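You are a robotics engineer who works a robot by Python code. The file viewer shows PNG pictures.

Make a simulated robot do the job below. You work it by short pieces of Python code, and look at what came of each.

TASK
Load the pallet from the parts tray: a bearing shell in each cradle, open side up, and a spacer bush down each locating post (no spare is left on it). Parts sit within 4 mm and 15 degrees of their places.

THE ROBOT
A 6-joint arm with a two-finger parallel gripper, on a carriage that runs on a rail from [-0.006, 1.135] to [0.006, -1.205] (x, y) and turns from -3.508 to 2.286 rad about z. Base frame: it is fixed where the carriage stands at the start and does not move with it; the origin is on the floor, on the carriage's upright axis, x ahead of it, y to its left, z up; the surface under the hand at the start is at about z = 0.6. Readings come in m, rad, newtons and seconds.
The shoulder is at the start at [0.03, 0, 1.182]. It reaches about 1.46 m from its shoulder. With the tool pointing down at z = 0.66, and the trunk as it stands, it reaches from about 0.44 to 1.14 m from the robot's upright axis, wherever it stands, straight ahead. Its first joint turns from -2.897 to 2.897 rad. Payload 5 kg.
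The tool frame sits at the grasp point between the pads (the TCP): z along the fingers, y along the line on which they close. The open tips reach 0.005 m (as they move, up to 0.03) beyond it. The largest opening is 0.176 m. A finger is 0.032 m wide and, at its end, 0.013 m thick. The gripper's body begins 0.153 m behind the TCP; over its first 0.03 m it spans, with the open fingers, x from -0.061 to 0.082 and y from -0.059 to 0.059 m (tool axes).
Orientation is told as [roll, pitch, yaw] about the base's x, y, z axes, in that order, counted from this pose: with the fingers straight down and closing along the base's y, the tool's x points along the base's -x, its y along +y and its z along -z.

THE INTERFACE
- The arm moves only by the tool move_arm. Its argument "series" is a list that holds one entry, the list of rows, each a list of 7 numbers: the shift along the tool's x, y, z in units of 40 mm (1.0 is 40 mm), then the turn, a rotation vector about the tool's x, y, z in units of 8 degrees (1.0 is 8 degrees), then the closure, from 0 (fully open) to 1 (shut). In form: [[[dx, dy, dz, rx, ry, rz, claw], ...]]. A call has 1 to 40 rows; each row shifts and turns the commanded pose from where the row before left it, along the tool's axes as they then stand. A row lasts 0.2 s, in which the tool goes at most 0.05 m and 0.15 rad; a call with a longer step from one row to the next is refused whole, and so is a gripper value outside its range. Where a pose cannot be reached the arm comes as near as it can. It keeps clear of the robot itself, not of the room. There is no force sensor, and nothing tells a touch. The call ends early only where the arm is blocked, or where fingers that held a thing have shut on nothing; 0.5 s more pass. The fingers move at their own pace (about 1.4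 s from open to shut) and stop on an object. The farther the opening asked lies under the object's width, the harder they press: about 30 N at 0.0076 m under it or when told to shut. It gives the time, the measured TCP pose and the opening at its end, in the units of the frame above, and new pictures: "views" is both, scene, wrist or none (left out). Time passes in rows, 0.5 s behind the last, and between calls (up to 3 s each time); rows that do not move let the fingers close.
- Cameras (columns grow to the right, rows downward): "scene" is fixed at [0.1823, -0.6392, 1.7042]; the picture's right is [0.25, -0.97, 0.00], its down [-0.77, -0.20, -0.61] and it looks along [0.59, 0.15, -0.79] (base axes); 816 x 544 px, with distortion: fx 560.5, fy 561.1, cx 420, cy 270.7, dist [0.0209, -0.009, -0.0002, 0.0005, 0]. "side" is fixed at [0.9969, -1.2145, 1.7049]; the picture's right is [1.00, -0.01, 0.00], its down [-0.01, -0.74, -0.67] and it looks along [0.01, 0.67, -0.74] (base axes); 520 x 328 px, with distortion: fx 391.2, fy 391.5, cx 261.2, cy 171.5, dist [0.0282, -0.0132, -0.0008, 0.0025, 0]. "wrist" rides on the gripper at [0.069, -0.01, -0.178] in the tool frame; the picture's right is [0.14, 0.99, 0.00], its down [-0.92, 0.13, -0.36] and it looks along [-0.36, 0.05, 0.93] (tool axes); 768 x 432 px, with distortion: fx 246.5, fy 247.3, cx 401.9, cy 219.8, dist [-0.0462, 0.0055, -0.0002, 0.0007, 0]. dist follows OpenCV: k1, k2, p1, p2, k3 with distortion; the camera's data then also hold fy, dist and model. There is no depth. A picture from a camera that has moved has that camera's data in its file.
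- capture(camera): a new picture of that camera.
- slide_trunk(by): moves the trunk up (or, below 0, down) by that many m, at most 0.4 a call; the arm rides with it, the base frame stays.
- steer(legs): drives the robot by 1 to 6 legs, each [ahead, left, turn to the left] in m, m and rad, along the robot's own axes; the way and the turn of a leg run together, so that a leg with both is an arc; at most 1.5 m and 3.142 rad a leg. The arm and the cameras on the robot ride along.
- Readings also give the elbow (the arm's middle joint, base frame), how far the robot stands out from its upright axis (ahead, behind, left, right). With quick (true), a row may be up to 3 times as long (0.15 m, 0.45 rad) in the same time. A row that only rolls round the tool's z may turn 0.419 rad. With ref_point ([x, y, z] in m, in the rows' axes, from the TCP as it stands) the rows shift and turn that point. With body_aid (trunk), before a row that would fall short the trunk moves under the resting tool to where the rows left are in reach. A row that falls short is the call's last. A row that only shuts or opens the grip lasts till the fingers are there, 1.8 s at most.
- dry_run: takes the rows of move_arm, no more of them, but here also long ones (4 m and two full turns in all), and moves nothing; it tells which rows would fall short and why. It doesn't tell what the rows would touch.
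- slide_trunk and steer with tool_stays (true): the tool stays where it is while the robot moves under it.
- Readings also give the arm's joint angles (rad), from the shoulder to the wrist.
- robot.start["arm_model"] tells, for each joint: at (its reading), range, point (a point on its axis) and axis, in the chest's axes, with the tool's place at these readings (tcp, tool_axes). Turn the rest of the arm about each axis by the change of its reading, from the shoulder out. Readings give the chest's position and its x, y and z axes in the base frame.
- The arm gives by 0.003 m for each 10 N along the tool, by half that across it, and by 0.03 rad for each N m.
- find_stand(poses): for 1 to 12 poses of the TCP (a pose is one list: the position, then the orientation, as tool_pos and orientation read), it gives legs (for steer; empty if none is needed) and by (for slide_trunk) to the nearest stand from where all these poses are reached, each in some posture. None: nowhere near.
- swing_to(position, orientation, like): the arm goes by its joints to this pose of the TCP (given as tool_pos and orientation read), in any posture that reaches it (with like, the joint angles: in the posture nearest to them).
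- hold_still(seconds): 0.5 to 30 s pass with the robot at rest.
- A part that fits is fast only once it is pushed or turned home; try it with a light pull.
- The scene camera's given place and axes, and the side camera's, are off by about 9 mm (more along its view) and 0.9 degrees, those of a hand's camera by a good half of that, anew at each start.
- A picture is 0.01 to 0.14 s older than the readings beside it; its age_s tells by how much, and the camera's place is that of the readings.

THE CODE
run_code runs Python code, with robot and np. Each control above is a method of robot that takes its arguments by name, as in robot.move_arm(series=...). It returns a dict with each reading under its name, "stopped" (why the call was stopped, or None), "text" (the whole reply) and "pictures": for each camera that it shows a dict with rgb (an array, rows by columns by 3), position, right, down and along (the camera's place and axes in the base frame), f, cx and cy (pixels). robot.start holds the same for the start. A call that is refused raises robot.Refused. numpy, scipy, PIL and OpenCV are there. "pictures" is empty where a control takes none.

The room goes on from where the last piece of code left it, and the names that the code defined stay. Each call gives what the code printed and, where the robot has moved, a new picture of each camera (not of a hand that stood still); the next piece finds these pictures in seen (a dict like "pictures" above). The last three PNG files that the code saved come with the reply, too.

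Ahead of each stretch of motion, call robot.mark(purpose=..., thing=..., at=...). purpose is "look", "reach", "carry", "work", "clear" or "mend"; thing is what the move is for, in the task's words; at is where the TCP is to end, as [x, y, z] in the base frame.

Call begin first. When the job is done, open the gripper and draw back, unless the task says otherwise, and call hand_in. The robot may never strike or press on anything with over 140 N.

Request:
begin()

```text
The code runs in /workdir/runs/start0.
clock: 0.0
tool_pos: [0.6219, -0.1682, 1.0599]
orientation: [0.0, 0.0, 0.0]
finger_gap: 0.1759
joint angles: [0.278, 0.428, 0.0, 2.108, 0.0, 0.606, -0.278]
elbow: [0.3291, -0.0834, 1.7564]
trunk travel left (down, up): [-0.149, 0.201]
robot x, y, heading: [-0.0006, 0.0004, 0.001]
stands out: [0.689, 0.247, 1.366, 1.436]
chest position: [-0.0006, -0.0004, 1.1814]
chest axes: [[1.0, 0.0, 0.0], [0.0, 1.0, 0.0], [0.0, 0.0, 1.0]]
at 0 s; pictures: scene, wrist, side
```

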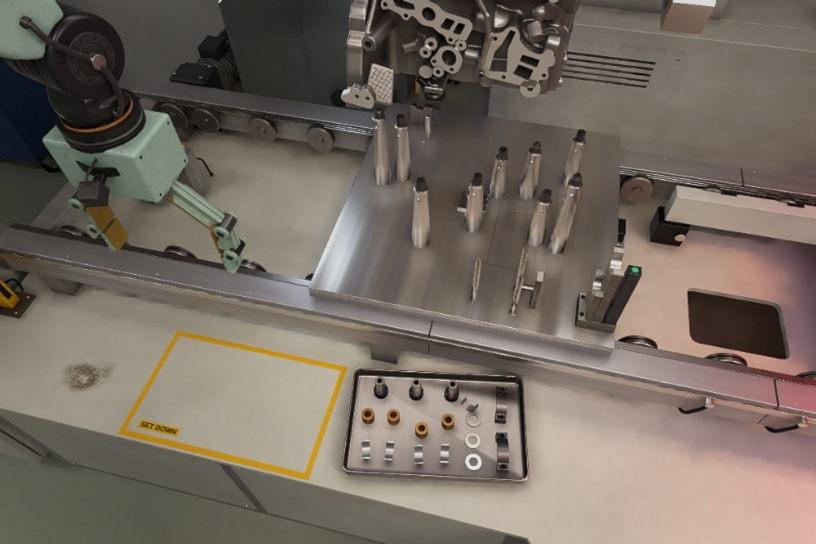

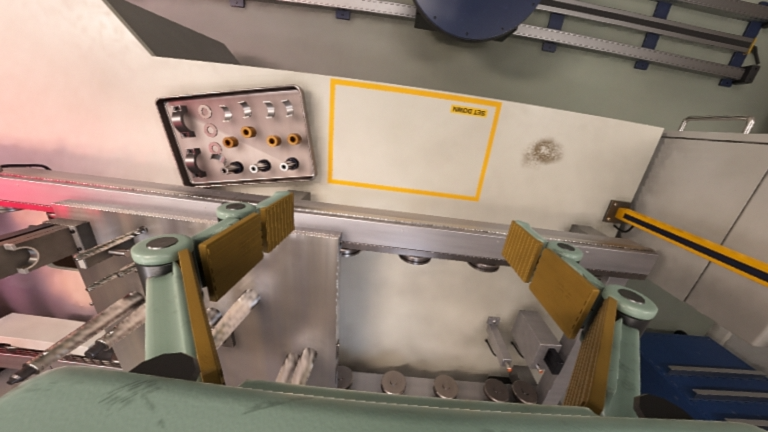

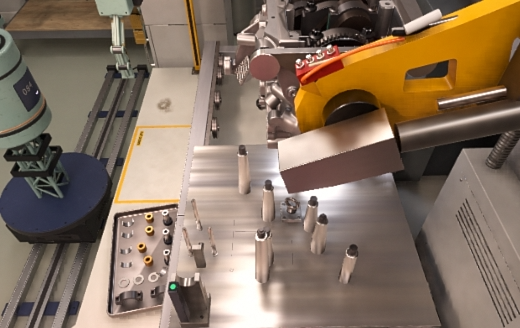

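```python
from PIL import Image
import cv2, os
print(robot.start.keys())
print(robot.start['text'])
print(robot.start['arm_model'])
P=robot.start['pictures']
for k,v in P.items():
    print(k,{a:(b if a!='rgb' else b.shape) for a,b in v.items()})
def crop(pic,box,s,name):
    im=pic['rgb'] if isinstance(pic,dict) else pic
    im=Image.fromarray(np.asarray(im).astype(np.uint8)).crop(box)
    im=im.resize((int(im.width*s),int(im.height*s)),Image.BICUBIC); im.save(name)
crop(P['scene'],(330,350,550,500),6,'a.png')
crop(P['scene'],(440,200,680,360),5,'b.png')
crop(P['side'],(90,180,290,328),6,'c.png')
```

```text
dict_keys(['stopped', 'text', 'clock', 'tool_pos', 'orientation', 'finger_gap', 'joint angles', 'elbow', 'trunk travel left (down, up)', 'robot x, y, heading', 'stands out', 'chest position', 'chest axes', 'pictures', 'arm_model'])
clock: 0.0
tool_pos: [0.6219, -0.1682, 1.0599]
orientation: [0.0, 0.0, 0.0]
finger_gap: 0.1759
joint angles: [0.278, 0.428, 0.0, 2.108, 0.0, 0.606, -0.278]
elbow: [0.3291, -0.0834, 1.7564]
trunk travel left (down, up): [-0.149, 0.201]
robot x, y, heading: [-0.0006, 0.0004, 0.001]
stands out: [0.689, 0.247, 1.366, 1.436]
chest position: [-0.0006, -0.0004, 1.1814]
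chest axes: [[1.0, 0.0, 0.0], [0.0, 1.0, 0.0], [0.0, 0.0, 1.0]]
{'at': [0.27681, 0.42795, 0.0, 2.10818, 0.0, 0.60545, -0.27681], 'range': [[-2.86234, 2.86234], [-1.46608, 2.05949], [0.0, 0.0], [0.03491, 2.56563], [-2.86234, 2.86234], [-2.00713, 2.00713], [-3.00197, 3.00197]], 'point': [[0.03, 0.0, -0.178], [0.03, 0.0, 0.0], [0.1078, -0.0221, 0.1773], [0.3287, -0.0849, 0.5723], [0.4467, -0.1184, 0.4742], [0.6219, -0.1681, 0.2112], [0.6219, -0.1681, 0.1412]], 'axis': [[0.0, 0.0, -1.0], [0.2733, 0.9619, 0.0], [0.0, 0.0, 0.0], [0.2733, 0.9619, 0.0], [0.5475, -0.1555, -0.8222], [0.2733, 0.9619, 0.0], [0.0, 0.0, -1.0]], 'slides': [False, False, False, False, False, False, False], 'tcp': [0.6219, -0.1681, -0.1218], 'tool_axes': [[-1.0, 0.0, 0.0], [0.0, 1.0, 0.0], [0.0, 0.0, -1.0]]}
scene {'position': array([ 0.1823, -0.6392,  1.7042]), 'right': array([ 0.2471, -0.969 ,  0.    ]), 'down': array([-0.7701, -0.1964, -0.6069]), 'along': array([ 0.5881,  0.15  , -0.7947]), 'f': 560.5, 'cx': 420.0, 'cy': 270.7, 'fy': 561.1, 'dist': array([ 0.0209, -0.009 , -0.0002,  0.0005,  0.    ]), 'model': 'radial', 'age_s': 0.045, 'rgb': (544, 816, 3)}
wrist {'position': array([ 0.5532, -0.1773,  1.2386]), 'right': array([-0.1384,  0.9904,  0.001 ]), 'down': array([0.9229, 0.1286, 0.363 ]), 'along': array([ 0.3594,  0.0512, -0.9318]), 'f': 246.5, 'cx': 401.9, 'cy': 219.8, 'fy': 247.3, 'dist': array([-0.0462,  0.0055, -0.0002,  0.0007,  0.    ]), 'model': 'radial', 'age_s': 0.049, 'rgb': (432, 768, 3)}
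side {'position': array([ 0.9969, -1.2145,  1.7049]), 'right': array([ 0.9999, -0.0146,  0.    ]), 'down': array([-0.0108, -0.739 , -0.6736]), 'along': array([ 0.0099,  0.6736, -0.7391]), 'f': 391.2, 'cx': 261.2, 'cy': 171.5, 'fy': 391.5, 'dist': array([ 0.0282, -0.0132, -0.0008,  0.0025,  0.    ]), 'model': 'radial', 'age_s': 0.087, 'rgb': (328, 520, 3)}
at 0 s; pictures: a.png, b.png, c.png
```

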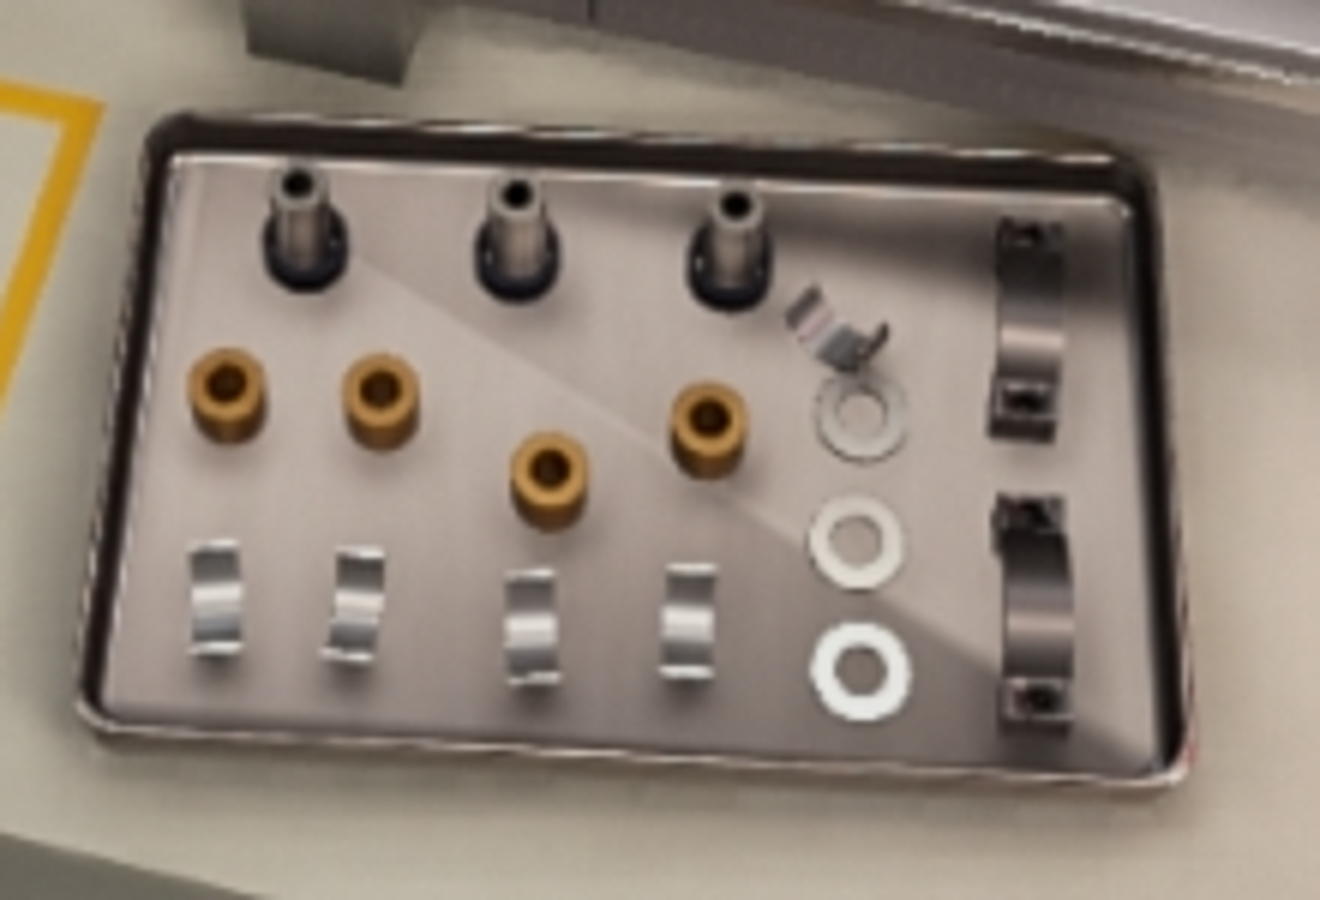

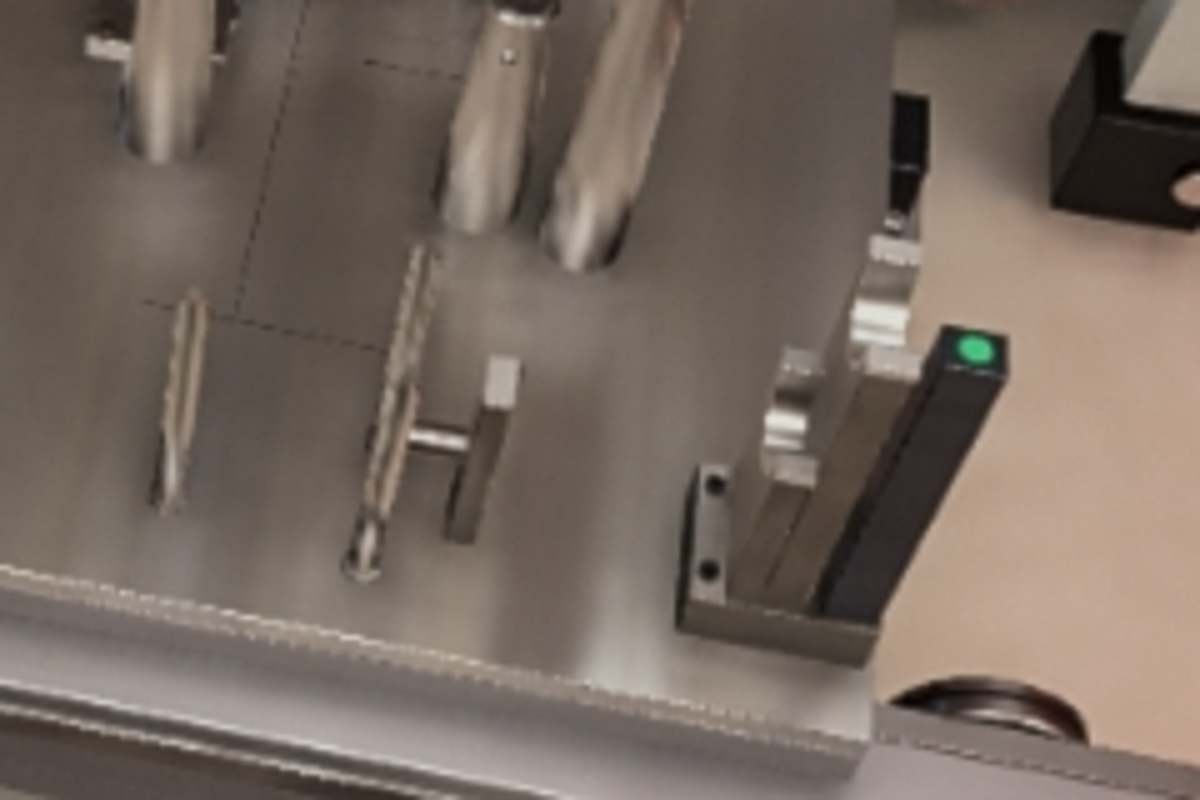

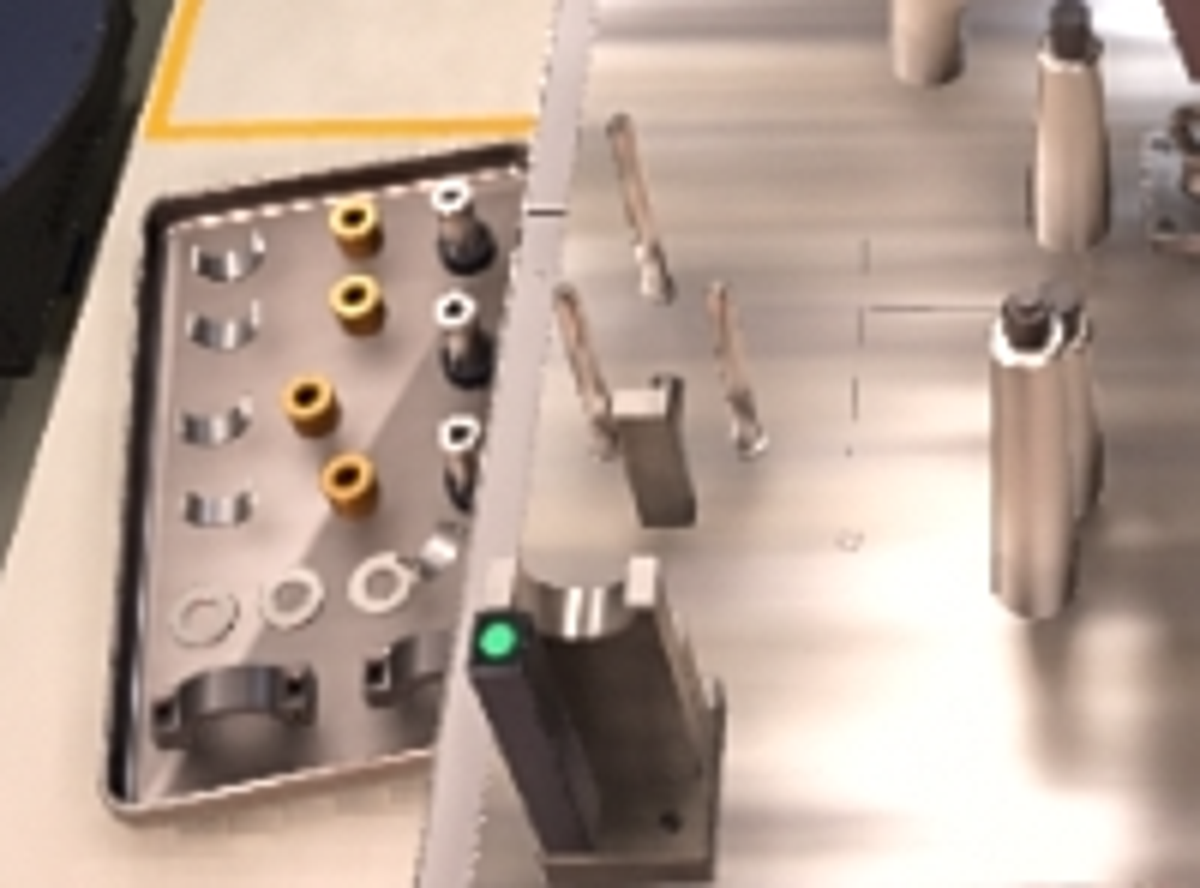

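```python
def cap(cam,n=1):
    acc=None
    for i in range(n):
        p=robot.capture(camera=cam)['pictures'][cam]
        acc=p['rgb'].astype(float) if acc is None else acc+p['rgb']
    p=dict(p); p['rgb']=np.clip(acc/n+0.5,0,255).astype(np.uint8); return p
S0=cap('scene',6); D0=cap('side',6); W0=cap('wrist',6)
crop(W0,(0,170,200,330),6,'a.png')
crop(S0,(555,210,665,350),8,'b.png')
crop(W0,(140,70,330,200),7,'c.png')
print(robot.capture(camera='side')['text'])
```

```text
taken
at 0 s; pictures: a.png, b.png, c.png
```

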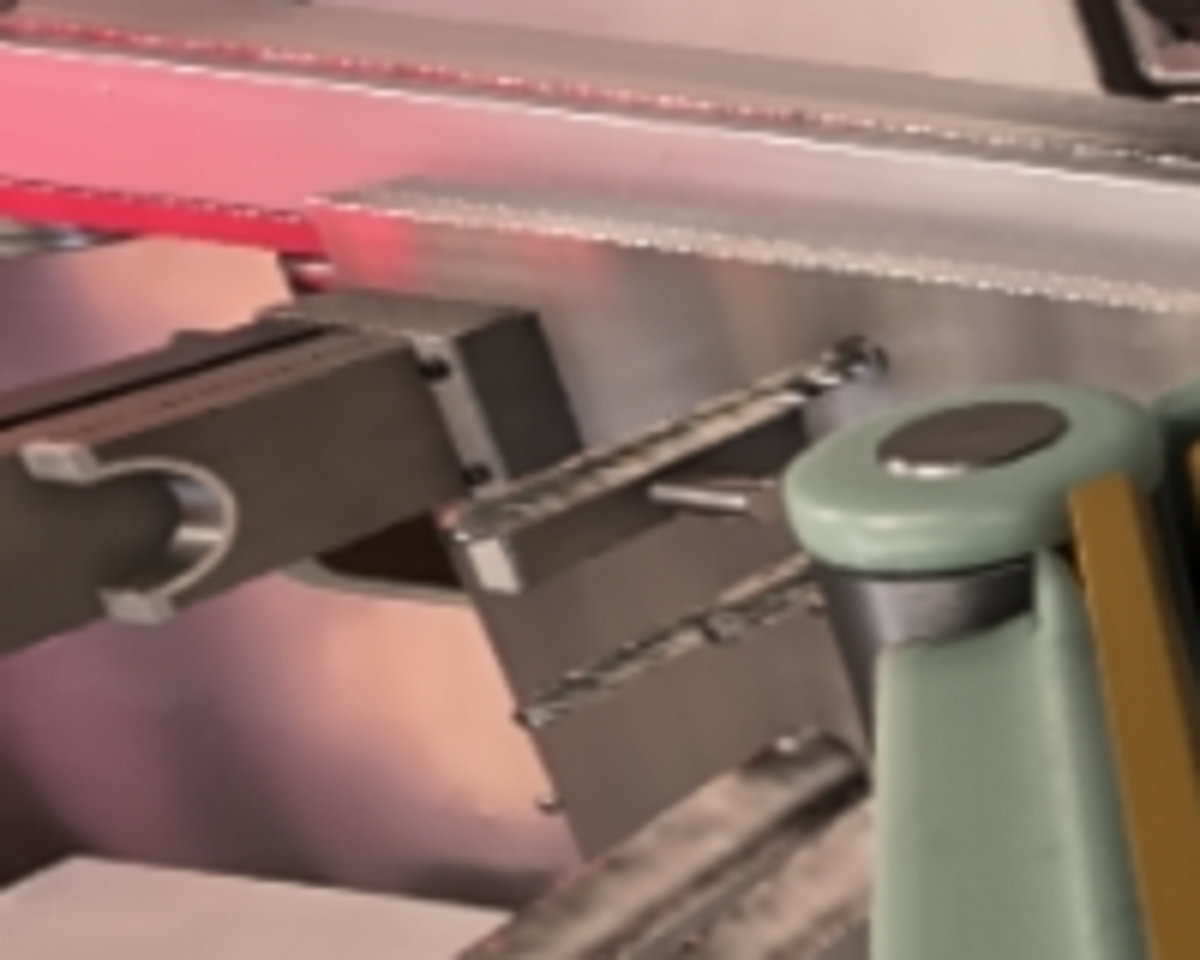

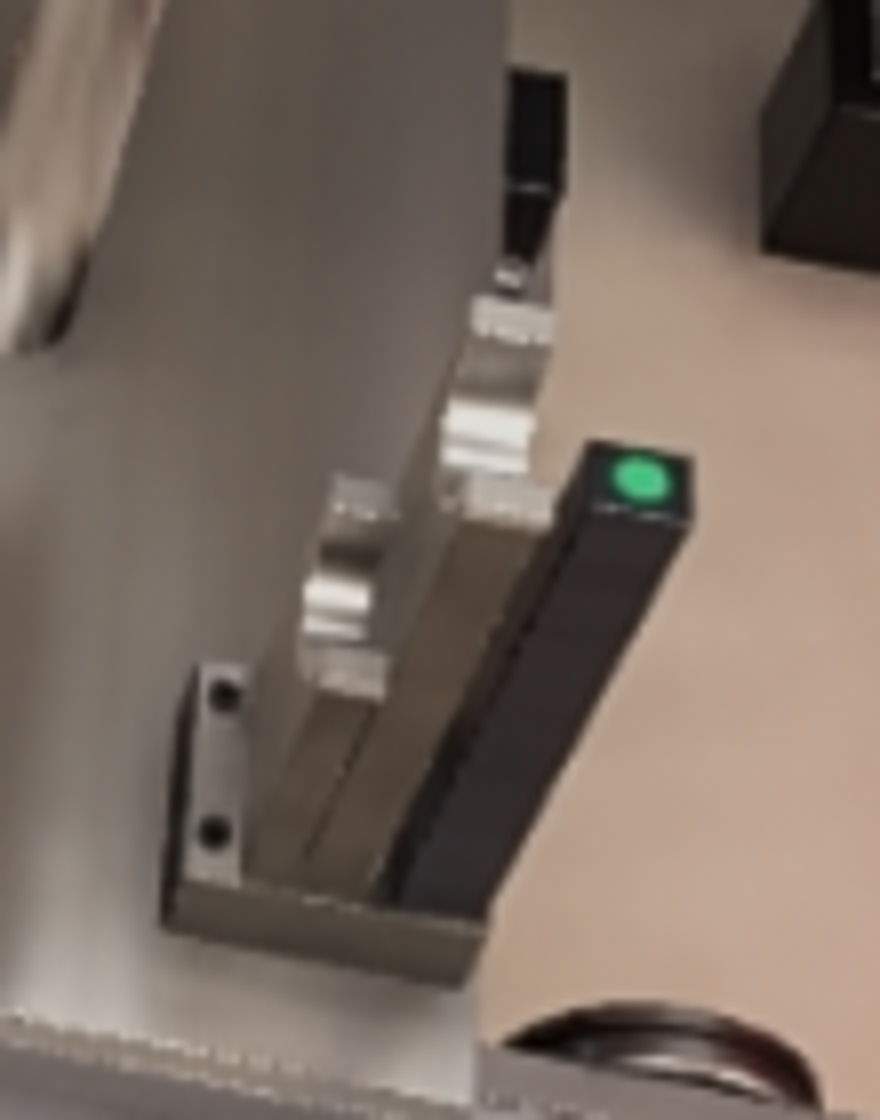

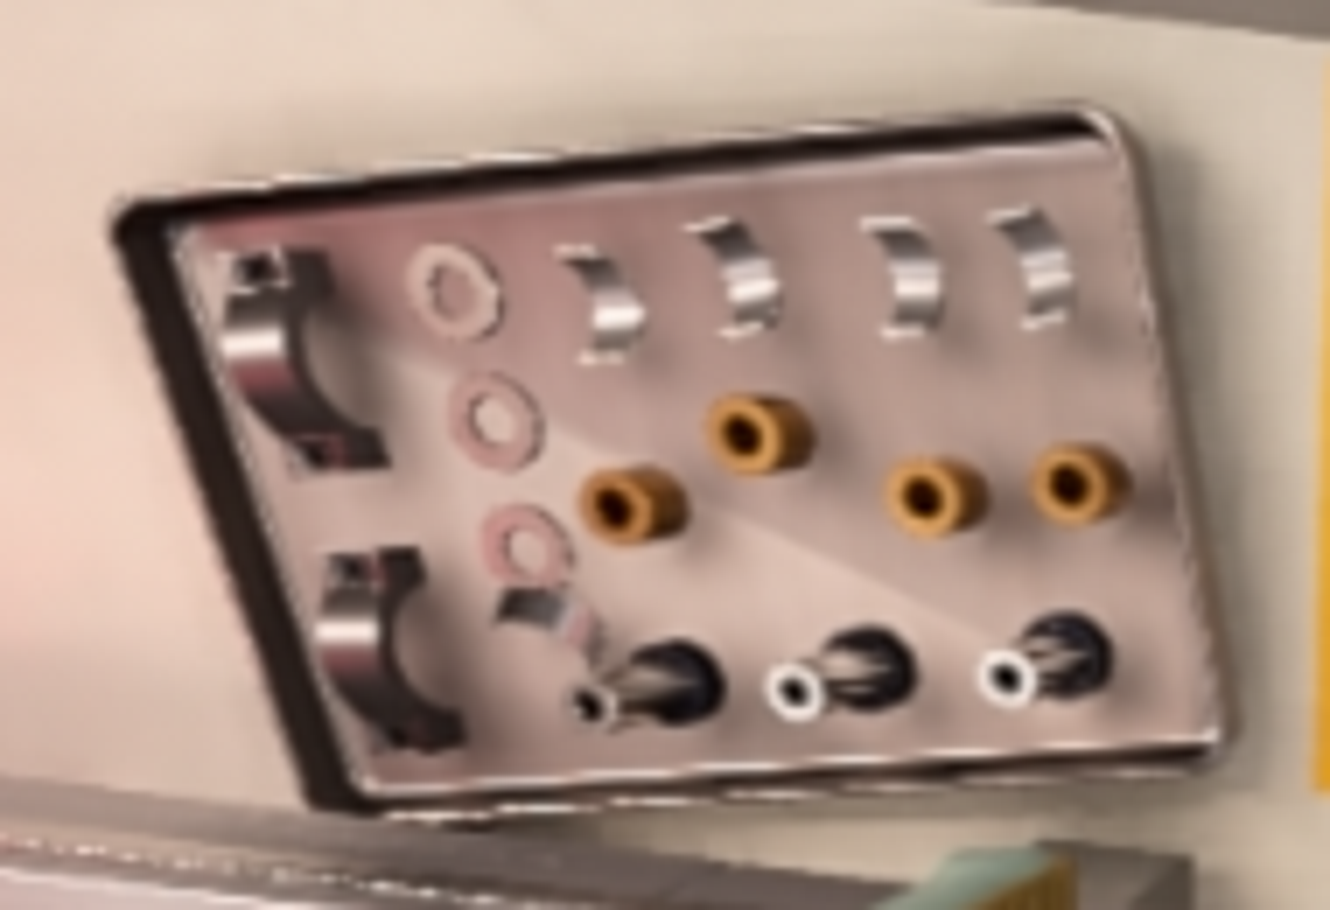

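```python
from scipy.spatial.transform import Rotation as Rot
from scipy.optimize import least_squares
np.set_printoptions(precision=4,suppress=True,linewidth=150)
def camR(p): 
    R=np.array([p['right'],p['down'],p['along']]).T
    u,s,vt=np.linalg.svd(R); return u@vt
def Kd(p): return np.array([[p['f'],0,p['cx']],[0,p['fy'],p['cy']],[0,0,1.]]),np.array(p['dist'],float)
def proj(p,X):
    X=np.atleast_2d(np.array(X,float)); K,d=Kd(p)
    c=(X-p['position'])@camR(p); x=c[:,0]/c[:,2]; y=c[:,1]/c[:,2]; r2=x*x+y*y
    k=1+d[0]*r2+d[1]*r2**2+d[4]*r2**3
    xd=x*k+2*d[2]*x*y+d[3]*(r2+2*x*x); yd=y*k+d[2]*(r2+2*y*y)+2*d[3]*x*y
    return np.c_[K[0,0]*xd+K[0,2],K[1,1]*yd+K[1,2]]
def ray(p,uv):
    K,d=Kd(p)
    n=cv2.undistortPointsIter(np.array([[uv]],float),K,d,None,None,(cv2.TERM_CRITERIA_COUNT|cv2.TERM_CRITERIA_EPS,100,1e-9))[0,0]
    v=camR(p)@np.array([n[0],n[1],1]); return v/np.linalg.norm(v)
def onz(p,uv,z):
    v=ray(p,uv); return p['position']+v*(z-p['position'][2])/v[2]
def tri(obs):
    A=np.zeros((3,3));b=np.zeros(3)
    for p,uv in obs:
        v=ray(p,uv);M=np.eye(3)-np.outer(v,v);A+=M;b+=M@p['position']
    X=np.linalg.solve(A,b)
    return X,[np.round(proj(p,X)[0]-uv,1) for p,uv in obs]
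def uc(o,s,uv): return np.array([o[0]+uv[0]/s-.5,o[1]+uv[1]/s-.5])
sc=dict(B1=(226,383),B2=(380,388),B3=(549,469),B4=(709,416),S1=(298,184),S2=(517,194),S3=(736,204),W1=(860,412),W2=(856,542),W3=(860,670))
sd=dict(B1=(353,217),B2=(355,296),B3=(308,396),B4=(347,477),S1=(451,195),S2=(454,310),S3=(459,433),W1=(381,583),W2=(291,597),W3=(205,617),G=(497,639))
wr=dict(B1=(1068,484),B2=(921,497),B3=(742,434),B4=(613,507),S1=(1007,677),S2=(795,691),S3=(593,706),W1=(527,548),W2=(494,420),W3=(455,290))
OS={k:uc((330,350),6,v) for k,v in sc.items()}; OD={k:uc((90,180),6,v) for k,v in sd.items()}; OW={k:uc((140,70),7,v) for k,v in wr.items()}
OS['G']=uc((555,210),8,(641,479))
for k in OS:
    o=[(S0,OS[k]),(D0,OD[k])]+([(W0,OW[k])] if k in OW else [])
    print(k,*tri(o))
crop(S0,(450,230,560,330),10,'a.png')
crop(D0,(160,185,240,328),8,'b.png')
crop(S0,(300,80,660,360),3.5,'c.png')
```

```text
B1 [ 0.6166 -0.4255  0.6201] [array([ 4.2, -5. ]), array([-2.4,  0.6]), array([ 4.1, -1.1])]
B2 [ 0.6275 -0.4773  0.6194] [array([ 4.3, -4.7]), array([-2.3,  0.3]), array([ 4.1, -1.2])]
B3 [ 0.6141 -0.5398  0.6188] [array([ 4.2, -4.7]), array([-2.3,  0.1]), array([ 4.1, -1.2])]
B4 [ 0.6444 -0.588   0.6191] [array([ 4.1, -4.2]), array([-2.1, -0.1]), array([ 3.9, -1.2])]
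S1 [ 0.6791 -0.4341  0.6516] [array([ 4.1, -4.9]), array([-2.4,  0.5]), array([ 4.1, -1.2])]
S2 [ 0.6931 -0.5082  0.6514] [array([ 4. , -4.4]), array([-2.2,  0.1]), array([ 4. , -1.4])]
S3 [ 0.7077 -0.5816  0.6503] [array([ 3.8, -4. ]), array([-1.9, -0.1]), array([ 3.8, -1.4])]
W1 [ 0.6667 -0.6369  0.5981] [array([ 3.8, -3.7]), array([-1.9, -0.2]), array([ 3.6, -1. ])]
W2 [ 0.6222 -0.644   0.5978] [array([ 3.8, -4.2]), array([-1.9, -0.1]), array([ 3.7, -1.3])]
W3 [ 0.5803 -0.6536  0.5969] [array([ 4. , -4.1]), array([-2. , -0.1]), array([ 3.9, -1. ])]
G [ 0.8225 -0.8461  0.9604] [array([0.7, 0.8]), array([ 0.5, -0.7])]
at 0 s; pictures: a.png, b.png, c.png
```

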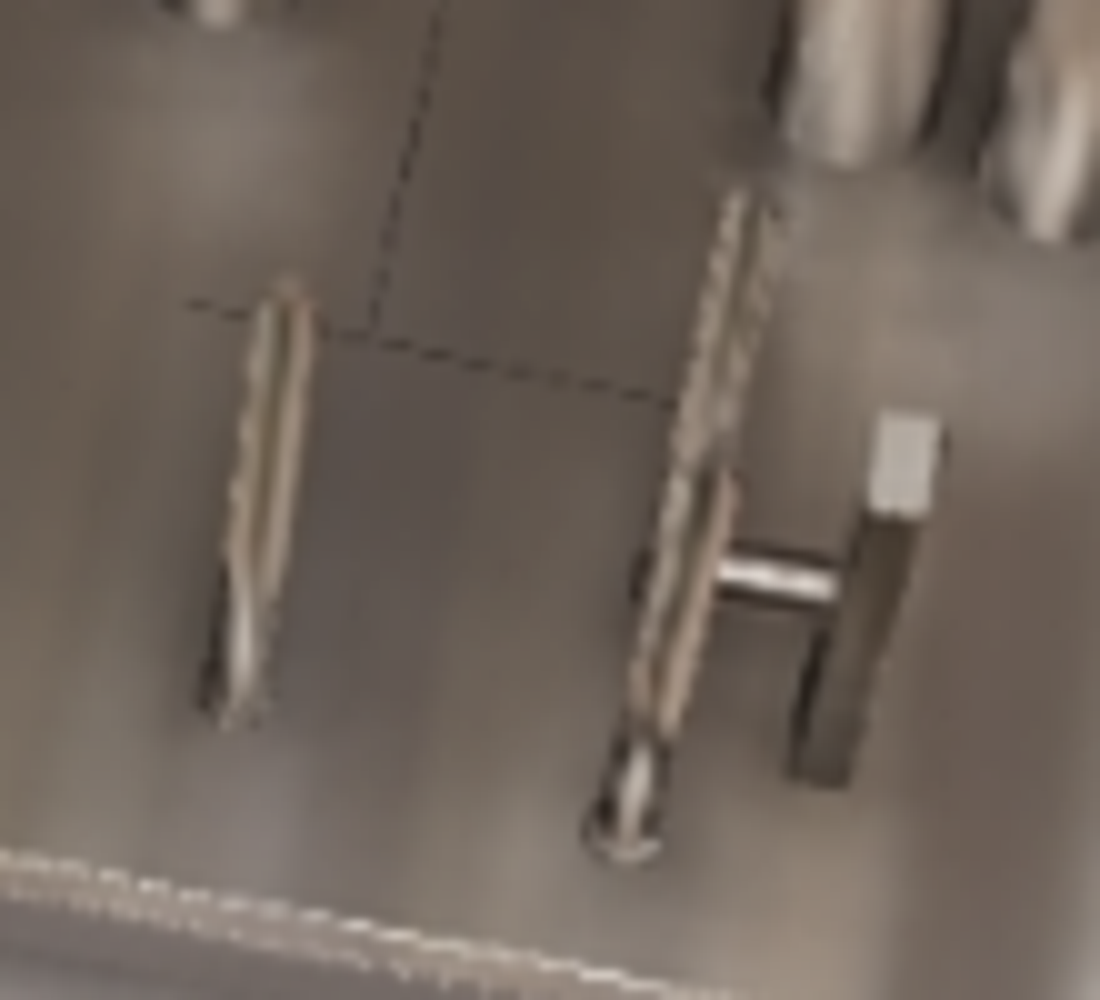

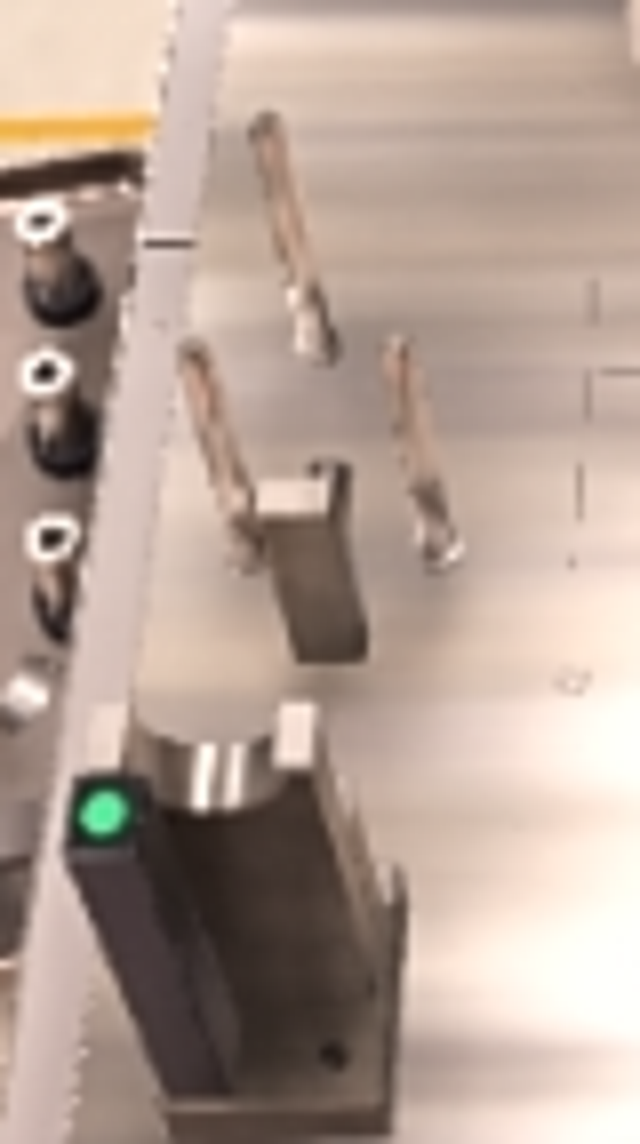

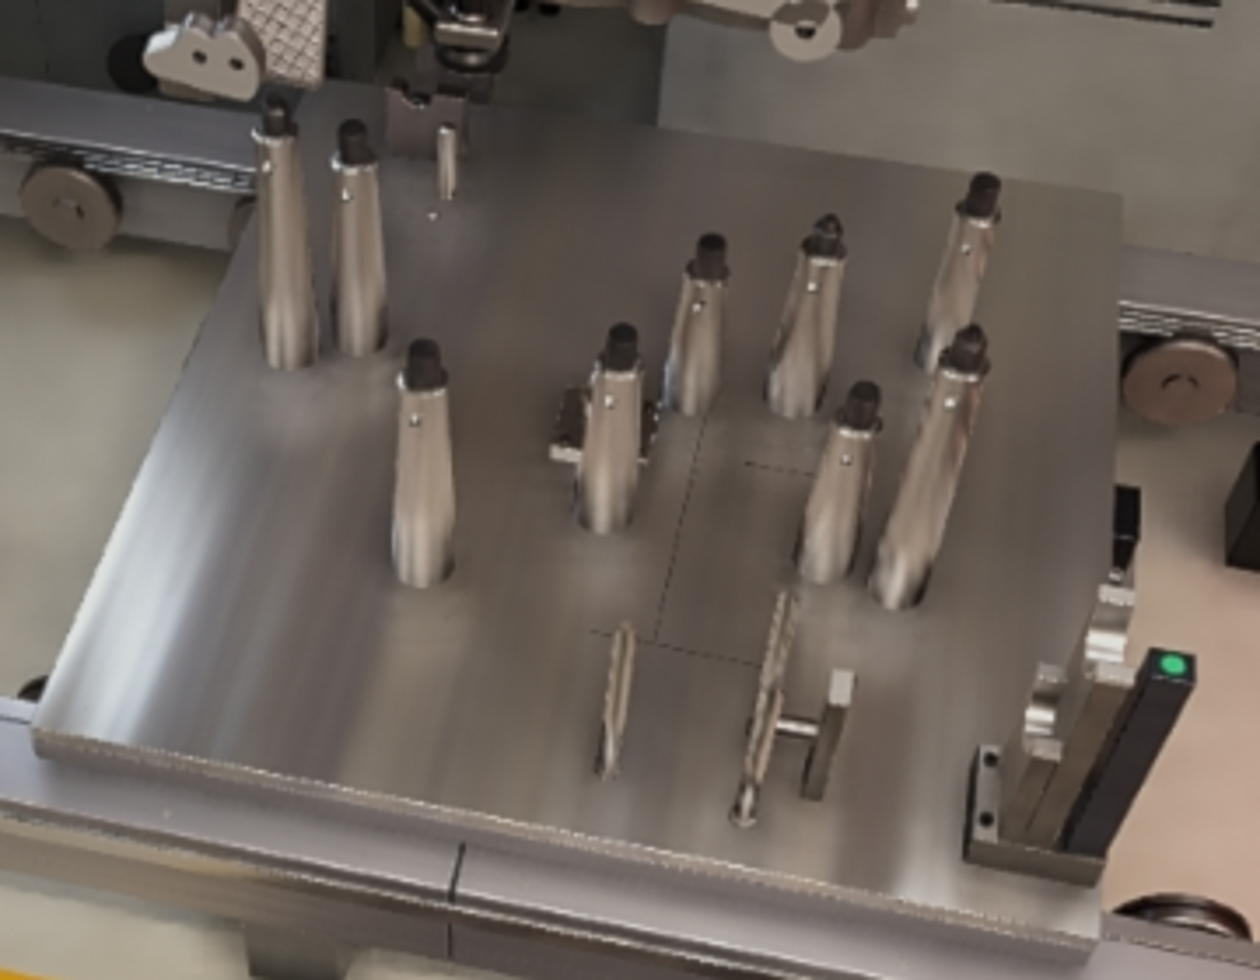

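```python
crop(S0,(40,130,400,490),3.5,'a.png')
crop(D0,(80,0,400,328),4,'b.png')
crop(W0,(100,40,700,432),2.5,'c.png')
for nm,a,b in [('P1t',(288,298),(265,124)),('P2t',(716,480),(191,350)),('P3t',(752,205),(397,345)),('P1b',(232,700),(317,348)),('P2b',(622,830),(250,555)),('blk',(905,462),(293,497))]:
    print(nm,*tri([(S0,uc((450,230),10,a)),(D0,uc((160,185),8,b))]))
for nm,a,b in [('C2far',(513,318),(297,733)),('C2near',(508,497),(107,735))]:
    print(nm,*tri([(S0,uc((555,210),8,a)),(D0,uc((160,185),8,b))]))
for nm,a,b in [('C1far',(360,497),(138,606)),('C1near',(350,671),(57,463))]:
    print(nm,*tri([(S0,uc((555,210),8,a)),(W0,uc((0,170),6,b))]))
```

```text
P1t [ 0.8273 -0.5837  0.904 ] [array([-0.5, -0.6]), array([-0.3,  0.5])]
P2t [ 0.8118 -0.6653  0.8957] [array([-0.5, -0.7]), array([-0.3,  0.5])]
P3t [ 0.8759 -0.6636  0.8961] [array([-0.1, -0.2]), array([-0.1,  0.1])]
P1b [ 0.8284 -0.5826  0.7734] [array([-0.6, -0.8]), array([-0.4,  0.6])]
P2b [ 0.8146 -0.6646  0.7746] [array([-0.1, -0.1]), array([-0. ,  0.1])]
blk [ 0.8442 -0.7006  0.8692] [array([-0.1, -0.1]), array([-0.1,  0.1])]
C2far [ 0.8681 -0.8206  0.9518] [array([0.7, 0.7]), array([ 0.5, -0.7])]
C2near [ 0.8183 -0.8211  0.9521] [array([0.5, 0.5]), array([ 0.3, -0.5])]
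C1far [ 0.8613 -0.8008  0.9025] [array([ 0.6, -3.5]), array([ 1.9, -3.7])]
C1near [ 0.8134 -0.8018  0.9026] [array([ 0.8, -4.1]), array([ 2.4, -4.3])]
at 0 s; pictures: a.png, b.png, c.png
```

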